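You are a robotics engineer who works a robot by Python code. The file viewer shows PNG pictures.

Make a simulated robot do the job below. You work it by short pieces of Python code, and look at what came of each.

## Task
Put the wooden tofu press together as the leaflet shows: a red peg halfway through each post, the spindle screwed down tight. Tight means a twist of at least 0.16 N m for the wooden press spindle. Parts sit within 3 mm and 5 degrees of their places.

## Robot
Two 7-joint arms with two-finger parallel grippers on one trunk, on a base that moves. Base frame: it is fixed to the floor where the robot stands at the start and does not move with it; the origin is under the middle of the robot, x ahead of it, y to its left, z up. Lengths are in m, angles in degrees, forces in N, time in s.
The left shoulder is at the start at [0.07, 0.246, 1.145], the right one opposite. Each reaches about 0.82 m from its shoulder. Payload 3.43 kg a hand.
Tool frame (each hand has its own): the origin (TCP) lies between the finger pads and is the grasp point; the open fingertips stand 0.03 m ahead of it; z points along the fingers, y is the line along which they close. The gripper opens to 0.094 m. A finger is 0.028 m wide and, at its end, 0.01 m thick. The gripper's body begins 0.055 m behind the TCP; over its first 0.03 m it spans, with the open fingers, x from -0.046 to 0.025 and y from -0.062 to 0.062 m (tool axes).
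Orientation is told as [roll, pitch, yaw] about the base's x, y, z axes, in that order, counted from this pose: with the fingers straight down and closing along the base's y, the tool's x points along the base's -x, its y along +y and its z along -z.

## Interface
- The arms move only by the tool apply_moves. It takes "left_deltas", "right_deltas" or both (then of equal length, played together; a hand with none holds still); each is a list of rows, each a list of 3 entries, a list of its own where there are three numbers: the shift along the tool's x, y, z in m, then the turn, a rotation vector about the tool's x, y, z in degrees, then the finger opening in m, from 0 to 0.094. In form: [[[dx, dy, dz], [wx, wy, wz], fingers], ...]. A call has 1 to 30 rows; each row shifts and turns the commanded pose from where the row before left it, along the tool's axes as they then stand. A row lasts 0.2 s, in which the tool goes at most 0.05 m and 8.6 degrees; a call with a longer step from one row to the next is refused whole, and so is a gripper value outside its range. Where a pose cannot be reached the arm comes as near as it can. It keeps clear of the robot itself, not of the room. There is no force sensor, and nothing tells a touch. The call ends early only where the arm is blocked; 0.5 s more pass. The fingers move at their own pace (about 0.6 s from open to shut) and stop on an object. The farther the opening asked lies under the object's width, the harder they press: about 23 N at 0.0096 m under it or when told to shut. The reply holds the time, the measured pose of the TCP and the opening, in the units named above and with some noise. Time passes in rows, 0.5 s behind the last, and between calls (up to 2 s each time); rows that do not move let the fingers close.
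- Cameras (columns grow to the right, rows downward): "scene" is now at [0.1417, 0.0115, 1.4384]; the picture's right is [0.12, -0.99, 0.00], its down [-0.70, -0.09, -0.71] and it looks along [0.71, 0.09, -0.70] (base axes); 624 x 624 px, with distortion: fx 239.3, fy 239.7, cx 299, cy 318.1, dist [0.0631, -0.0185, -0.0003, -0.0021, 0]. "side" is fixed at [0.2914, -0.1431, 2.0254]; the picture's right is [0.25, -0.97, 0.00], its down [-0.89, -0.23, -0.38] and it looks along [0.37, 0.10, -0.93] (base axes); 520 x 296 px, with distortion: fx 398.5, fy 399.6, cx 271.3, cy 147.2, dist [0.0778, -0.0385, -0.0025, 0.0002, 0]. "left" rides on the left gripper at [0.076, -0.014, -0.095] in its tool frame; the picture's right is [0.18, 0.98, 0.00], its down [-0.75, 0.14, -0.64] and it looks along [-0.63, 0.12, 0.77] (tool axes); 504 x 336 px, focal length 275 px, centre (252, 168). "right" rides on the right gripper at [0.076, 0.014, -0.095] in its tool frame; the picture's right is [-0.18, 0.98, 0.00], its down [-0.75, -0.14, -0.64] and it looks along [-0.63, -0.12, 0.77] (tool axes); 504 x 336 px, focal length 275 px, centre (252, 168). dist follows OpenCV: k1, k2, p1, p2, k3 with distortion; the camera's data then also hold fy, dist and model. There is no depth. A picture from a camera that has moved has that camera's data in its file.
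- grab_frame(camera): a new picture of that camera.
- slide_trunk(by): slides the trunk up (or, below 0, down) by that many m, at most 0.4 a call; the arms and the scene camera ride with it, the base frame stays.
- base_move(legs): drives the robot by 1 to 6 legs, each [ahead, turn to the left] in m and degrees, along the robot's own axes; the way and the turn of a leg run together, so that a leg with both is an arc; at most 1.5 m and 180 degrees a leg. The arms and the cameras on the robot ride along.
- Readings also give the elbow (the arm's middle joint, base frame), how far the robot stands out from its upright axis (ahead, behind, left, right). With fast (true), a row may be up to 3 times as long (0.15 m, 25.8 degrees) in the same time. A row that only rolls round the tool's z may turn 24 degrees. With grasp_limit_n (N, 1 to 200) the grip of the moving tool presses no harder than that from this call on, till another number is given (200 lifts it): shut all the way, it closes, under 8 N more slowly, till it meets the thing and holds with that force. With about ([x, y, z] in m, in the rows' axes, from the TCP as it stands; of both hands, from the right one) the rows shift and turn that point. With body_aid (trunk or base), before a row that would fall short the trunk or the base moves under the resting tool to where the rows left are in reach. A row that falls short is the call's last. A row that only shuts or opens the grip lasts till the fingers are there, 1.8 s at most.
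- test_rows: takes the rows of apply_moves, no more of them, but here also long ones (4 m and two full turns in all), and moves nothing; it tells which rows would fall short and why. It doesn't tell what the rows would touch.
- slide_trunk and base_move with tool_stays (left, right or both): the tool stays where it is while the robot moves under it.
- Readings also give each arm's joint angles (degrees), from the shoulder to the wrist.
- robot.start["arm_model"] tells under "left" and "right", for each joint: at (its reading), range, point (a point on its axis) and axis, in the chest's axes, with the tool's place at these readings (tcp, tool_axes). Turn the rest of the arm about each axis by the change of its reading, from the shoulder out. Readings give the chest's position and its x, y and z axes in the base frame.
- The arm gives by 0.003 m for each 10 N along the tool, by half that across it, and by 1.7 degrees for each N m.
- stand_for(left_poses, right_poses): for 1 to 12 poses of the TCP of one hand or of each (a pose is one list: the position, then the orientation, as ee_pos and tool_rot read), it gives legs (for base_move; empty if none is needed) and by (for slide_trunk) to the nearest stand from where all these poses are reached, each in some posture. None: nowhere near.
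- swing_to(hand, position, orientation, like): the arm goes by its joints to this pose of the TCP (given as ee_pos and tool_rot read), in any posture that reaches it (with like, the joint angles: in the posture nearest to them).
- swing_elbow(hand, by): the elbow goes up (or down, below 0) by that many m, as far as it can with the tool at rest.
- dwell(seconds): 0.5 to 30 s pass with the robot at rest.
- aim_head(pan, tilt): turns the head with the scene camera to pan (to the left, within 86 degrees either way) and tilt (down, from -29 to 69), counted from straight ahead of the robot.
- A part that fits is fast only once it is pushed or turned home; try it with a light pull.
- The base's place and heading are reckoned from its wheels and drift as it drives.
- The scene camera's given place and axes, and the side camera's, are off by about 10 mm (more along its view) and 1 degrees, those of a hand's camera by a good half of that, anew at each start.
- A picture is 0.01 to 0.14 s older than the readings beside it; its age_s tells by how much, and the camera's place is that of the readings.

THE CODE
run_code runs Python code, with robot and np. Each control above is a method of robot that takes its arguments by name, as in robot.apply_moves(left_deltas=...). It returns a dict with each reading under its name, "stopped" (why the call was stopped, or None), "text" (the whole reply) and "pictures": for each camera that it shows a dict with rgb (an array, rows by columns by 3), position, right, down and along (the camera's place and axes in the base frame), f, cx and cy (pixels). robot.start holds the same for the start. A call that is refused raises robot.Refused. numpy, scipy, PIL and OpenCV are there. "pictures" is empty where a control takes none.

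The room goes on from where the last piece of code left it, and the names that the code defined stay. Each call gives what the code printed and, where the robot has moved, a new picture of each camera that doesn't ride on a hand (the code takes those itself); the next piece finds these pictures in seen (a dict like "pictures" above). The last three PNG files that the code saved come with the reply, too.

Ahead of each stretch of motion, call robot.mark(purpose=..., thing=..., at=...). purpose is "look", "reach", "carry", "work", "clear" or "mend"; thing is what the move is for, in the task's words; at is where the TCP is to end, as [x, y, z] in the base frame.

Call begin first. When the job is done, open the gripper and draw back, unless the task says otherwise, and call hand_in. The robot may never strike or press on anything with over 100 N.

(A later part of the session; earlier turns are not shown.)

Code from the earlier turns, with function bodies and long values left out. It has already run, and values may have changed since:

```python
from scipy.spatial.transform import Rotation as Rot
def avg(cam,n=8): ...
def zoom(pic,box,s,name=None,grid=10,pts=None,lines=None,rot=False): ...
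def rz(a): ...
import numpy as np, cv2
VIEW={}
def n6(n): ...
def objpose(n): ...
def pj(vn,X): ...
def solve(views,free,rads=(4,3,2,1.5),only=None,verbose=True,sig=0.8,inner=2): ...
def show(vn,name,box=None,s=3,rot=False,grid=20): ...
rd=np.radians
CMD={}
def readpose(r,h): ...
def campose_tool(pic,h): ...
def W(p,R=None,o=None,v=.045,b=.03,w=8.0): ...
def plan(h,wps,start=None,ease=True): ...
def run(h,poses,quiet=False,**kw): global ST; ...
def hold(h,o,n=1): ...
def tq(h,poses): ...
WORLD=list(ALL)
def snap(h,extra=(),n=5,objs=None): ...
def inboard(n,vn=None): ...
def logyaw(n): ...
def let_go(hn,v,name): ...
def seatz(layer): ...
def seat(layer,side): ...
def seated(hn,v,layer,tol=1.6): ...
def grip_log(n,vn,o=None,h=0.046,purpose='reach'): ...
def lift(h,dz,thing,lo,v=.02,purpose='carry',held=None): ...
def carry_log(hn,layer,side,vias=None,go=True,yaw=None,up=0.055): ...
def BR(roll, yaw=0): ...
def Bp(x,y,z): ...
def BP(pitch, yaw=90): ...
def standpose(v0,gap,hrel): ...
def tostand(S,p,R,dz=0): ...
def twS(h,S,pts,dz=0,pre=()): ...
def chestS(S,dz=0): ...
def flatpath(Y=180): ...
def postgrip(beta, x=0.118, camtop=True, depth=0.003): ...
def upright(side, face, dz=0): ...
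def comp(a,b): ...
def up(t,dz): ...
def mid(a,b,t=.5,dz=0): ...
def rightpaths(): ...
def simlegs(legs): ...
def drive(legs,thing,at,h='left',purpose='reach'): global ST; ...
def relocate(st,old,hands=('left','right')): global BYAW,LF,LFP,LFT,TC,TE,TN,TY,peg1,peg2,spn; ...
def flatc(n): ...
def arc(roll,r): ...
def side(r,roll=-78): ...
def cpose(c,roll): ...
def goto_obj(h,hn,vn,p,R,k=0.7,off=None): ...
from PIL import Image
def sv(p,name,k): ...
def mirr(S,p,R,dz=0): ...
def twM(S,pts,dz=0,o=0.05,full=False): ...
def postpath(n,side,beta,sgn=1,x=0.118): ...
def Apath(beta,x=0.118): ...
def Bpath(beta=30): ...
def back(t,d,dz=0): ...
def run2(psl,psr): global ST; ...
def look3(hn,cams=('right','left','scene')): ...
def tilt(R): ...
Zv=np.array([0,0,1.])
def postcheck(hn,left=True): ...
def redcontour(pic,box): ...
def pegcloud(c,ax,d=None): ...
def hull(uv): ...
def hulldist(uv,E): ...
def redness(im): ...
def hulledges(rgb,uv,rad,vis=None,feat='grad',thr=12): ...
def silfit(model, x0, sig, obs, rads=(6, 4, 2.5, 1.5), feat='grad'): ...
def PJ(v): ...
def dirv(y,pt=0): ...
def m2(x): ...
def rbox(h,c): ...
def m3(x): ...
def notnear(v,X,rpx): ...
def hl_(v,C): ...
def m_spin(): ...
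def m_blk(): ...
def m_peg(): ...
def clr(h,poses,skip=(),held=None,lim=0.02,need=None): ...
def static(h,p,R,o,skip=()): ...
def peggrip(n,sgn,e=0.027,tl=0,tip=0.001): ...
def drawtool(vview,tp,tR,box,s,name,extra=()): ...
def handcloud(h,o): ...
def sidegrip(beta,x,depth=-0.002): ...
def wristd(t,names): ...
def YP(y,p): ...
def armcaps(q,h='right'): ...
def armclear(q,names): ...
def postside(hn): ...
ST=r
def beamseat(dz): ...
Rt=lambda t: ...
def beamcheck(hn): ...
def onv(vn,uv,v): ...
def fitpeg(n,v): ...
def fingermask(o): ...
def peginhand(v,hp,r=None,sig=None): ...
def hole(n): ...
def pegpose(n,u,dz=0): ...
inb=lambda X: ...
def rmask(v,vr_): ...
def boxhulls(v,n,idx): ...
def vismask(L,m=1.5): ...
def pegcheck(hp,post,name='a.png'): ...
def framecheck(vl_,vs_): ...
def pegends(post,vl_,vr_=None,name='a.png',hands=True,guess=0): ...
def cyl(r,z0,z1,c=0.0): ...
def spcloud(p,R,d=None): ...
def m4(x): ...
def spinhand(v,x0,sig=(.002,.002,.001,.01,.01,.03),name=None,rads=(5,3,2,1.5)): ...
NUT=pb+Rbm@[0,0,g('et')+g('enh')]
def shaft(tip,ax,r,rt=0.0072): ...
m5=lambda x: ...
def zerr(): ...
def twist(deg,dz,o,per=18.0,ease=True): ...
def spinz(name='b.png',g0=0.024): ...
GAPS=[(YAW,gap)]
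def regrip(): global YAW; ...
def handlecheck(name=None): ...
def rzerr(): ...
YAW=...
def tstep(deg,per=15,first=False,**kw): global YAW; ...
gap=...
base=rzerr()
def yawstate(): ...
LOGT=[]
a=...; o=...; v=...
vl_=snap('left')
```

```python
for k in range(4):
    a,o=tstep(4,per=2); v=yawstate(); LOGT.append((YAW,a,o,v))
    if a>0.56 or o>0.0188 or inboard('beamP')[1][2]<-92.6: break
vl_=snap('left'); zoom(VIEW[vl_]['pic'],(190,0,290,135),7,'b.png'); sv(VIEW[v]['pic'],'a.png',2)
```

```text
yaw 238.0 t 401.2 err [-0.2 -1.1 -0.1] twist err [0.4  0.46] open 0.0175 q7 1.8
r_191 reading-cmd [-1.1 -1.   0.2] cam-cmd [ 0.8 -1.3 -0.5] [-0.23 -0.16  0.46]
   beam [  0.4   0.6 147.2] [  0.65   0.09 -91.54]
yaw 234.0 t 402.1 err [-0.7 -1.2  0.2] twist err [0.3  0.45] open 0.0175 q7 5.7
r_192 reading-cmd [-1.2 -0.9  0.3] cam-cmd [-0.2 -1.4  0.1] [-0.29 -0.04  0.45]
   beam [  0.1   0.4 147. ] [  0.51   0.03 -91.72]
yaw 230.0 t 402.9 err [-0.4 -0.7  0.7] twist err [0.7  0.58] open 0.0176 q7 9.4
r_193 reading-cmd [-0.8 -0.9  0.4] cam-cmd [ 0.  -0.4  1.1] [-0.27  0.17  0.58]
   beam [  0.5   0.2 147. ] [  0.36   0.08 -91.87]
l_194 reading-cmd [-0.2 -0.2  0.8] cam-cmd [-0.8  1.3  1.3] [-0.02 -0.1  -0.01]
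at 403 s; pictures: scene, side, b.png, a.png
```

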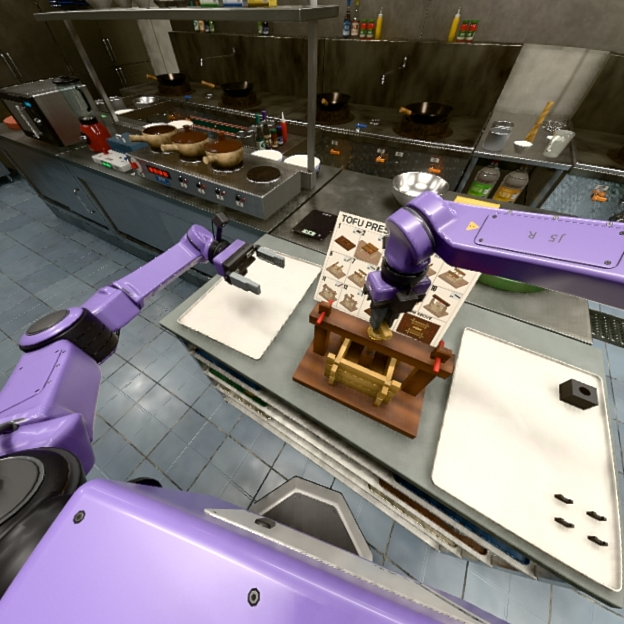

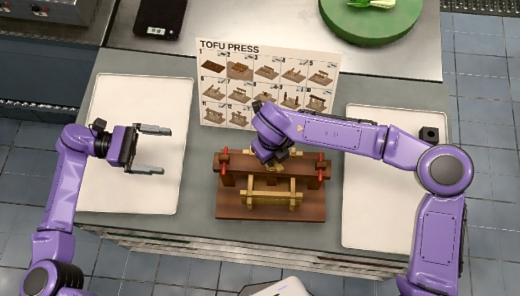

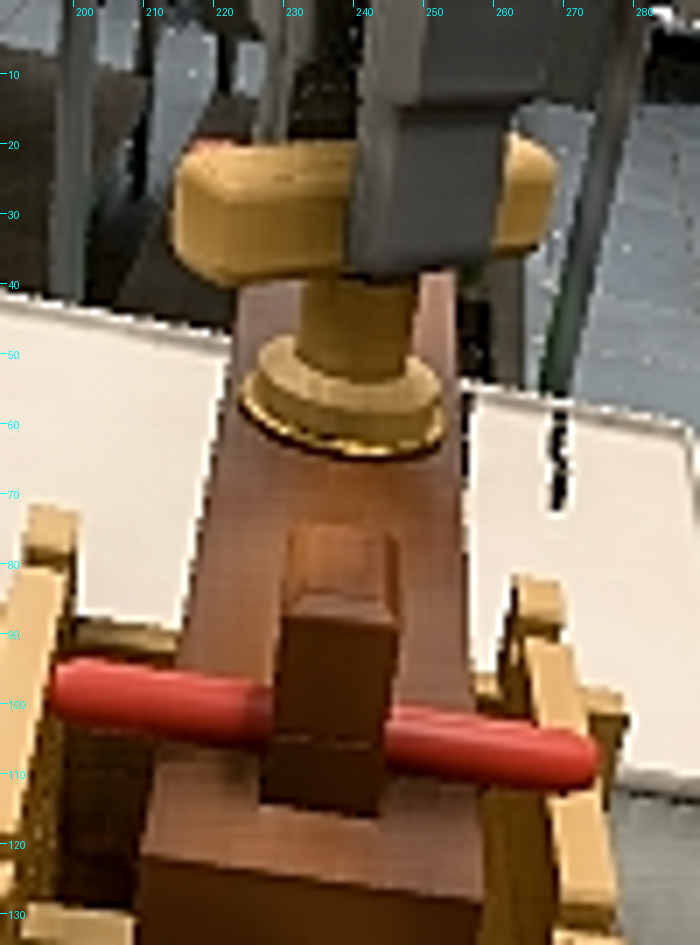

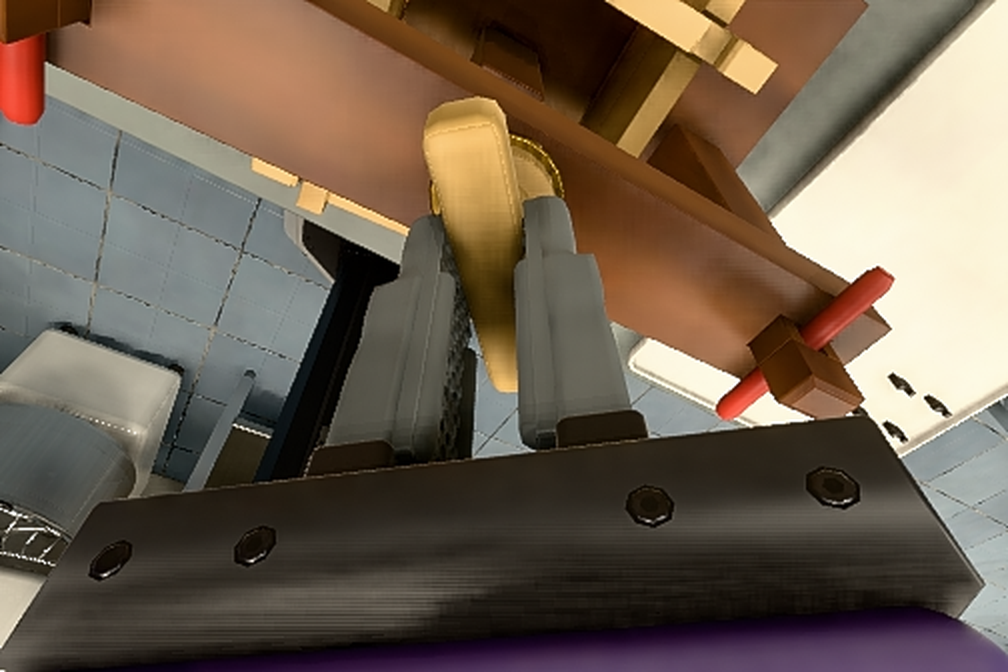

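```python
c=CMD['right']; robot.mark(purpose='work',thing='spindle',at=[float(x) for x in c[0]])
run('right',twist(-2.7,0,0.0,per=1.0,ease=False),quiet=True); YAW+=2.7; print(rzerr(),ST['right_opening'],zerr())
v=yawstate(); vR=v
vl_,vs_=look3(None,('left','scene')); solve([vl_,vs_],n6(vl_)+n6(vs_),rads=(2,1.5),verbose=False,only=[n for n in WORLD if n not in('beamP','postL','postR')])
solve([v,vl_,vs_],n6('beamP')+n6('postL')+n6('postR'),rads=(5,3,2,1.5),only=['beamP','postL','postR'])
print('beam',*inboard('beamP'),'holes',inb(hole('postL')),inb(hole('postR'))); show(vl_,'b.png',box=(170,0,310,240),s=4)
```

```text
[-0.2  -0.14] 0.0175 [-0.4901 -1.0991  0.5023]
r_195 reading-cmd [-0.4 -0.1  1. ] cam-cmd [-0.6 -2.1  0. ] [-0.24 -0.04 -0.14]
   beam [  0.4   0.3 146.5] [  0.53   0.09 -90.18]
l_196 reading-cmd [0.1 0.  0.6] cam-cmd [-0.4  1.5  1.2] [-0.03 -0.08 -0.02]
{'r_195': (353, 0.17), 'l_196': (203, 0.23), 'scene_197': (206, 0.11)}
beam [  0.2   0.3 146.1] [  0.44  -0.1  -90.12] holes [  0.5 128.6 181.1] [  -0.3 -127.7  181.1]
at 405 s; pictures: scene, side, b.png
```

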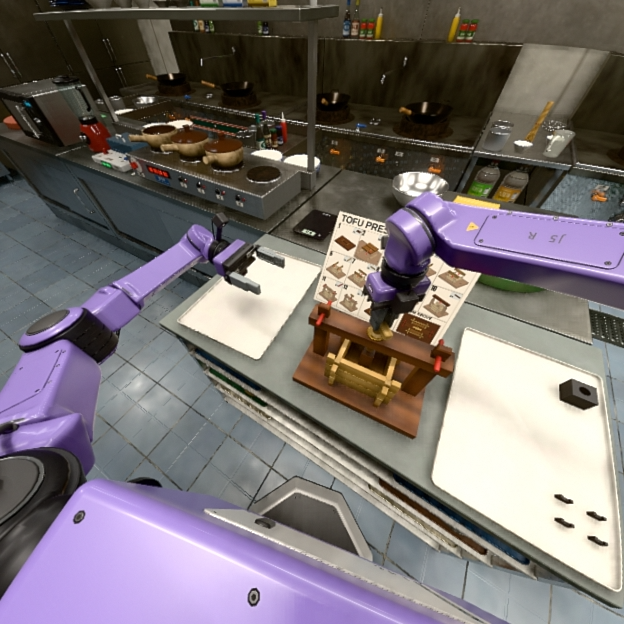

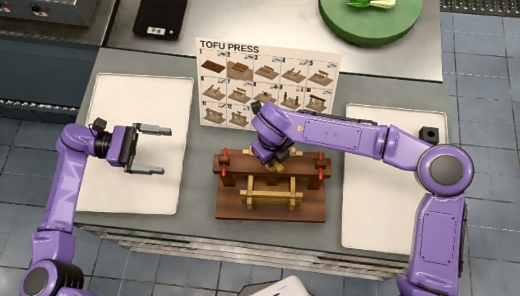

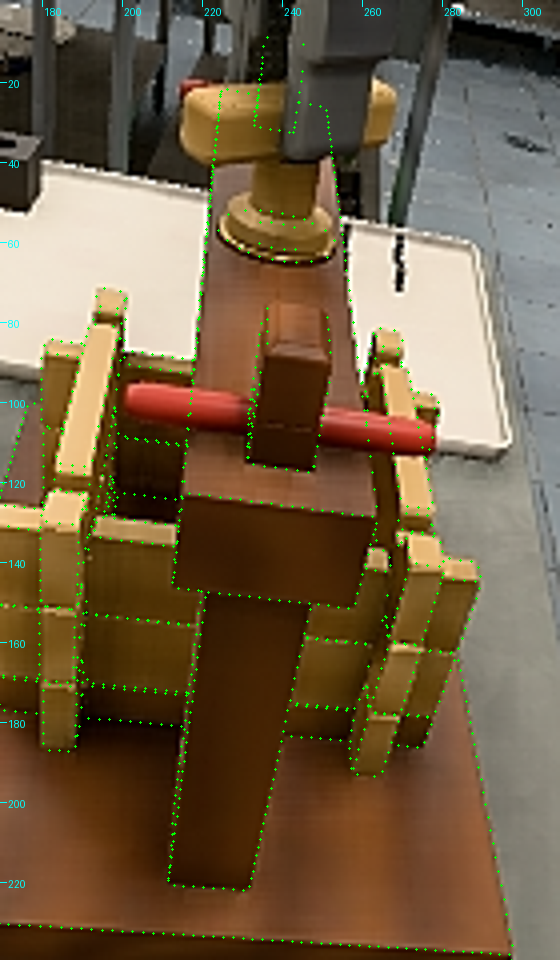

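```python
c=CMD['right']; tgt=c[0]+np.array([0.03,-0.005,0.15])
ps=hold('right',0.06,1)+plan('right',[W(c[0]+0.04*Zv,o=0.06,v=0.025,b=0.02),W(tgt,o=0.06,v=0.035)])
t_=tq('right',ps); print(t_); assert t_.startswith('every'); clr('right',ps,lim=0.03)
robot.mark(purpose='clear',thing='spindle',at=[float(x) for x in tgt]); run('right',ps,grasp_limit_n=200)
vf,vfl,vfs=look3(None); vs=[vf,vfl,vfs]
fixed=[n for n in WORLD if n not in('beamP','postL','postR')]
solve(vs,sum([n6(x) for x in vs],[]),rads=(4,3,2,1.5),only=fixed)
solve(vs,n6('beamP')+n6('postL')+n6('postR'),rads=(3,2,1.5),only=['beamP','postL','postR'])
print('beam',*inboard('beamP'))
for n in ('postL','postR'): print(n,inboard(n)[0],tilt(objpose(n)[1]),'hole',inb(hole(n)))
pL_=pegends('postL',[vfl,vfs,vf],None,'c.png'); pR_=pegends('postR',[vfs,vf],None,'b.png')
sv(VIEW[vf]['pic'],'a.png',2.4)
```

```text
every row is in reach
clearance {}
t 407.4 right [ 0.6755 -0.0711  1.2413] err mm [-1.4 -2.   2.9] deg [-0.22  0.04 -0.2 ] open 0.0605 q [128.2, 18.0, 71.3, 76.4, 87.7, 115.5, -13.8] chest z 1.2219 
r_198 reading-cmd [-1.4 -2.   2.9] cam-cmd [-0.3 -3.2  2.7] [-0.16 -0.04 -0.11]
l_199 reading-cmd [-0.2 -0.1  0.8] cam-cmd [-0.8  1.4  1.3] [-0.03 -0.1  -0.02]
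{'r_198': (188, 0.14), 'l_199': (397, 0.22), 'scene_200': (265, 0.11)}
{'r_198': (225, 0.14), 'l_199': (201, 0.18), 'scene_200': (213, 0.12)}
beam [  0.1   0.3 146.2] [  0.43  -0.12 -90.14]
postL [  0.6 128.6   1.3] [-0.05 -0.27 -0.29] hole [  0.4 127.8 181.2]
postR [   0.1 -127.8    1. ] [-0.08 -0.03 -1.2 ] hole [  -0.1 -127.9  180.9]
{('p', 'l_199'): (105, 0.83), ('p', 'scene_200'): (23, 0.29), ('p', 'r_198'): (43, 0.21)}
peg centre [  0.3 127.2 181.5] hole [  0.4 127.8 181.2] slopes [-0.6 -0. ]
{('p', 'scene_200'): (28, 0.38), ('p', 'r_198'): (64, 0.34)}
peg centre [   0.2 -128.   180.7] hole [  -0.1 -127.9  180.9] slopes [ 0.4 -0. ]
at 407 s; pictures: scene, side, c.png, b.png, a.png
```

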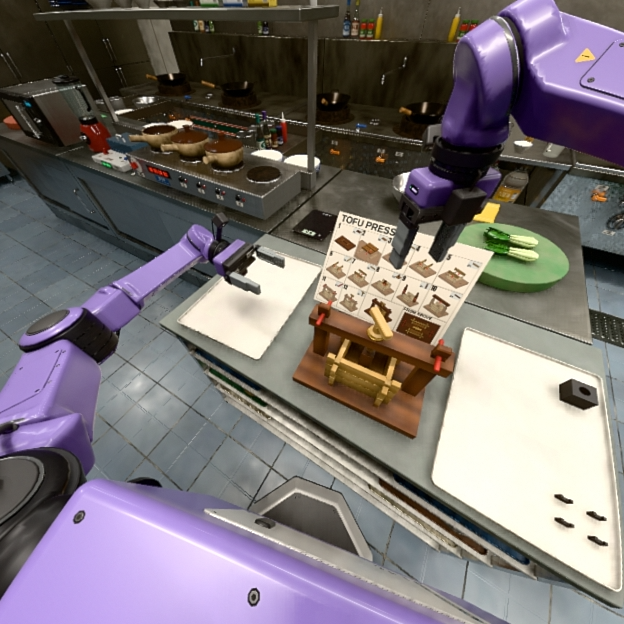

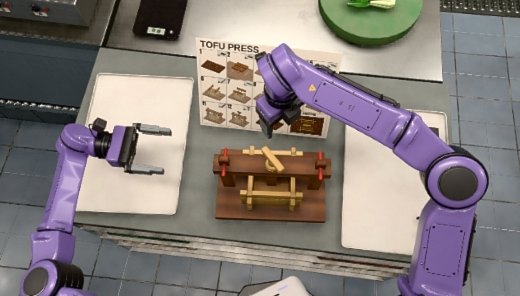

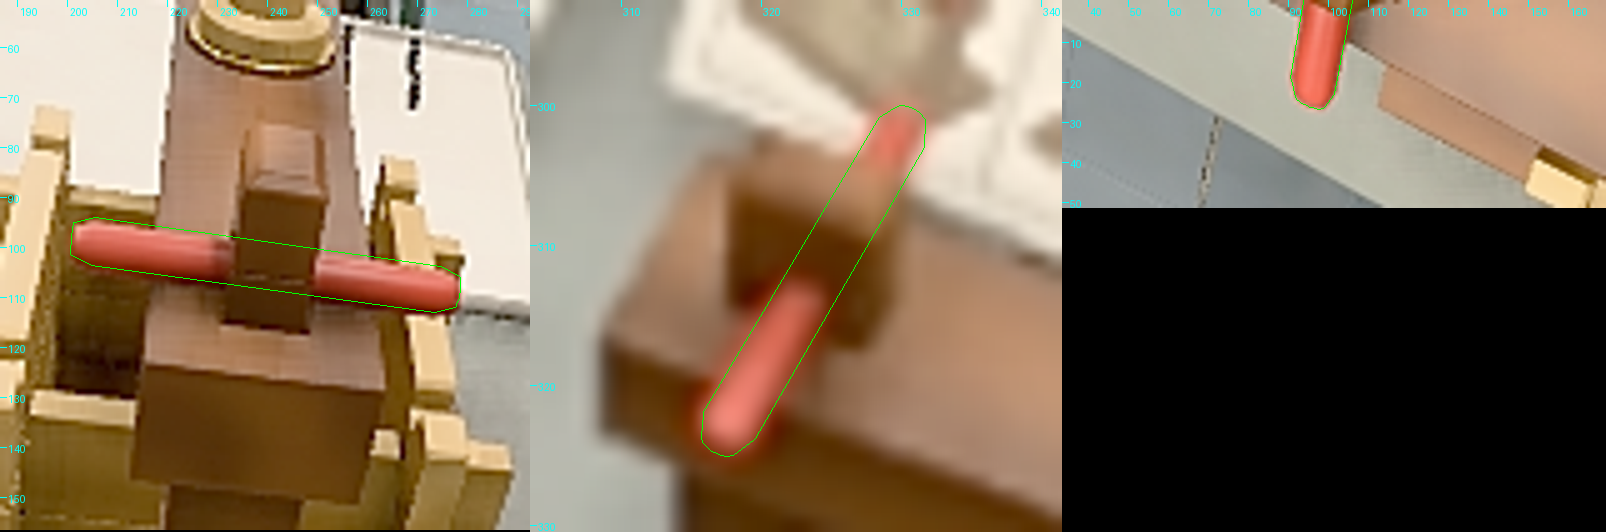

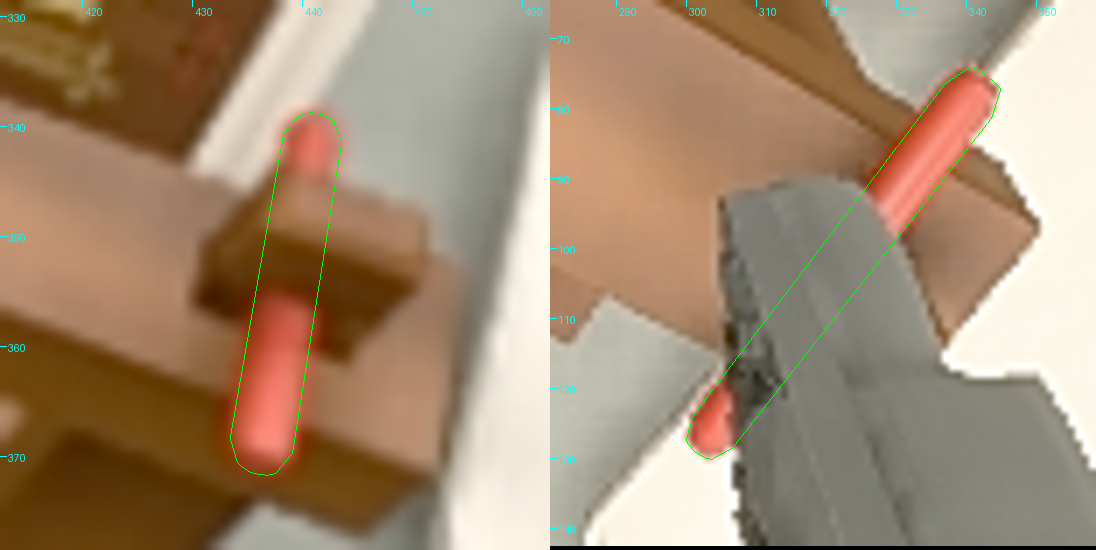

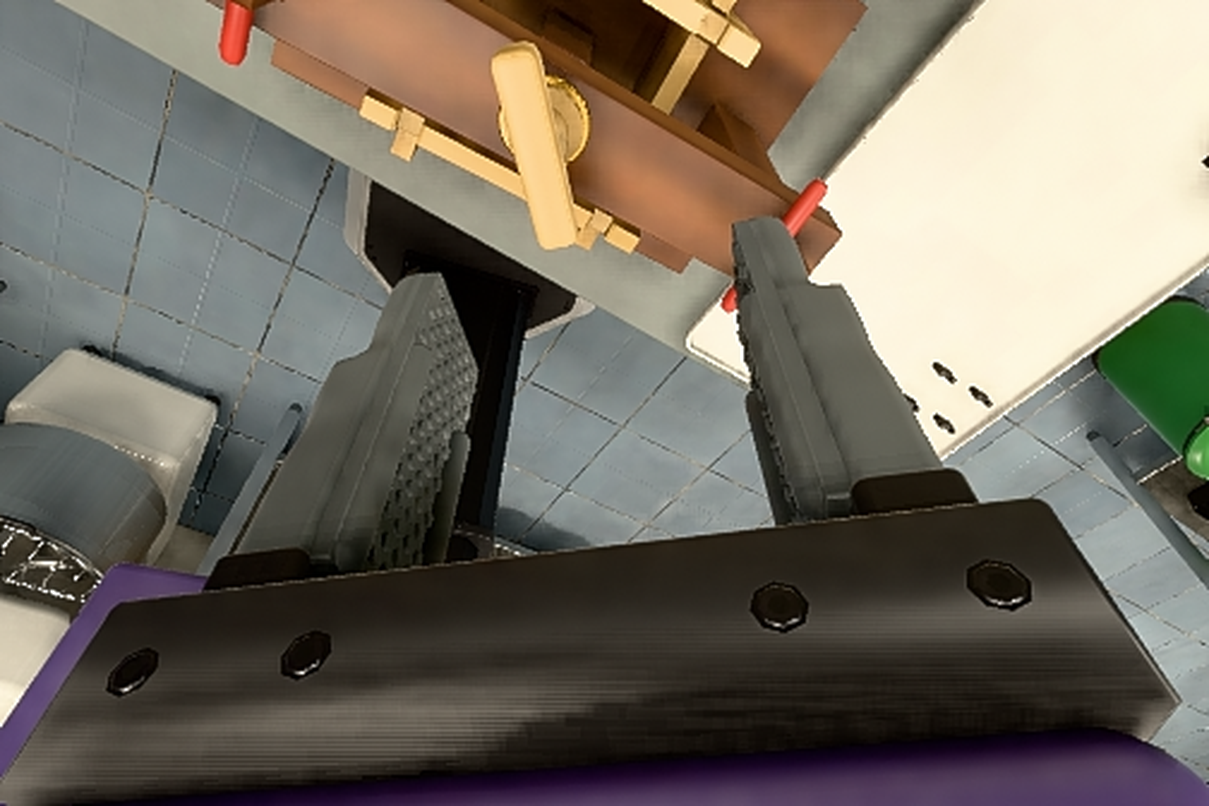

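```python
x0=np.r_[NUT+[0,0,0.0378],rd(YAW)]
m=lambda x:spcloud(x[:3],rz(np.degrees(x[3]))); M=m(x0); cm=pj(vf,M['c']); hm=[pj(vf,M['h'])]
x,Es=silfit(m,x0,[.002,.002,.002,.1],[('h',vf,PJ(vf),lambda Pp,N:hulldist(cm,Pp)>2),('h',vfl,PJ(vfl),lambda Pp,N:Pp[:,1]<34)],rads=(4,3,2,1.5))
print('handle',inb(x[:3]),'yaw',np.degrees(x[3]),'hand at release',YAW)
rest=[n for n in fixed if n[0]=='L' or n=='folP']; before={n:inboard(n)[0] for n in rest}
solve(vs,sum([n6(n) for n in rest],[]),rads=(2,1.5),verbose=False)
for n in rest: print(n,inboard(n)[0],(inboard(n)[0]-before[n]).round(1))
s0=robot.start['pictures']['side']['rgb']; s1=avg('side',6)[0]['rgb']
Image.fromarray(np.vstack([s0,s1])).resize((1040,1184),Image.LANCZOS).save('a.png'); sv(VIEW[vfl]['pic'],'b.png',2.4)
```

```text
{('h', 'r_198'): (102, 0.62), ('h', 'l_199'): (63, 0.38)}
handle [  0.   -0.  215.8] yaw 232.74183029308728 hand at release 232.7
L1f [61.  -0.1  1. ] [ 0.4 -0.2  0.2]
L1n [-61.6  -0.1   0.8] [-0.4  0.3 -0.1]
L2r [  0.2 -61.3  18.7] [ 0.5 -0.2  0. ]
L2l [ 0.1 61.  19.6] [0.3 0.  0.4]
L3f [61.2 -0.7 37.1] [-0.6  0.1 -0.2]
L3n [-61.1   0.8  38.7] [-0.2  0.3  0.4]
L4r [  0.4 -61.1  54.7] [-0.1 -0.2 -0.5]
L4l [-0.  60.9 55. ] [ 0.5 -0.1  0.2]
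L5f [61.1  0.1 73.1] [-0.2 -0.2 -0.1]
L5n [-60.7  -0.3  73.1] [ 0.  -0.1 -0.4]
folP [ 0.1 -0.2 14. ] [ 0.1 -0.1  0.3]
at 407 s; pictures: a.png, b.png
```

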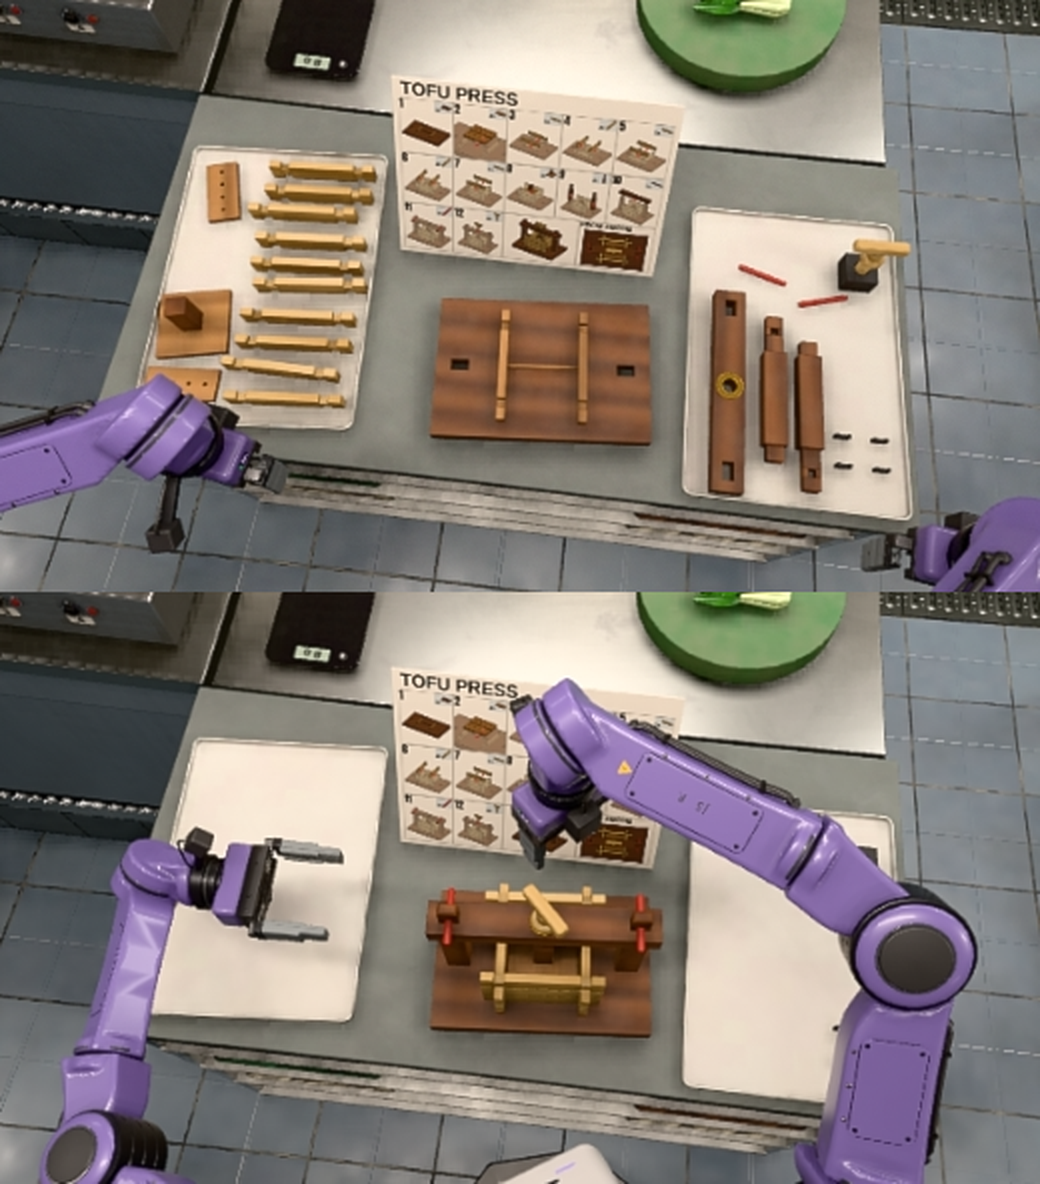

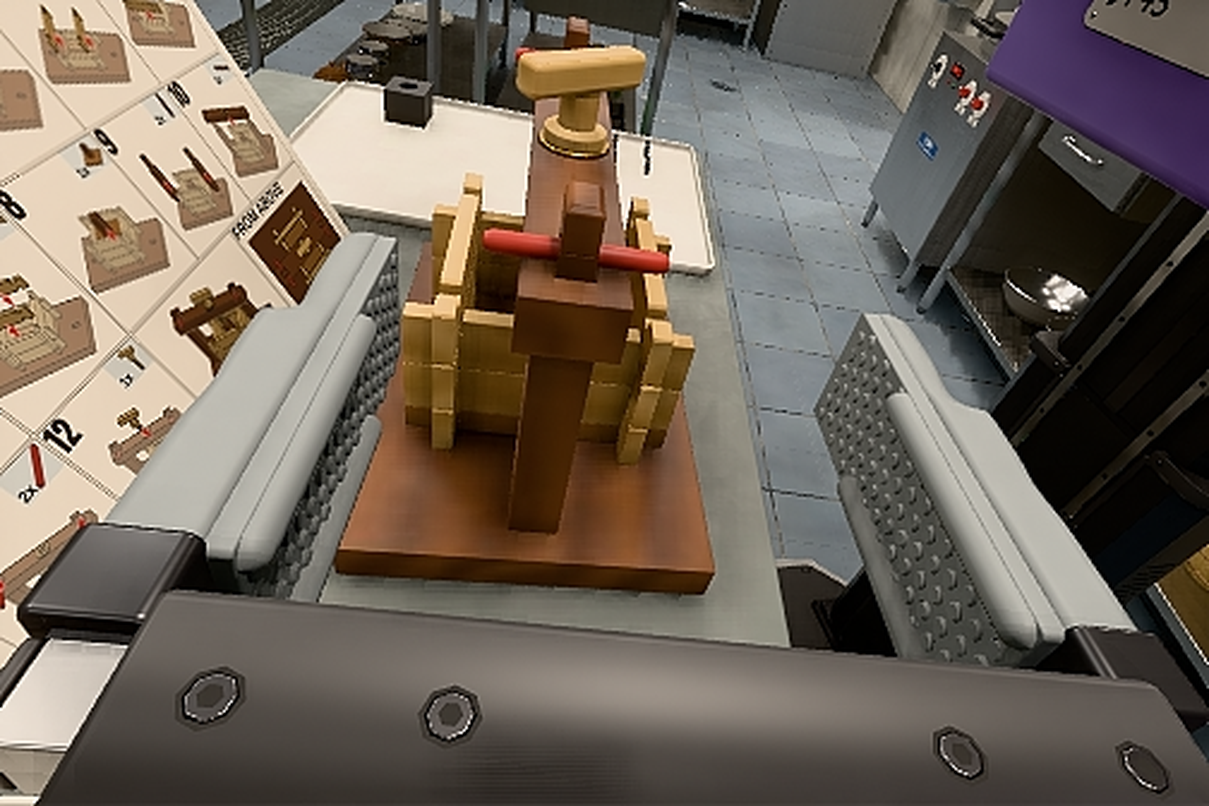

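Request:
hand_in()

```text
Handed in.
```

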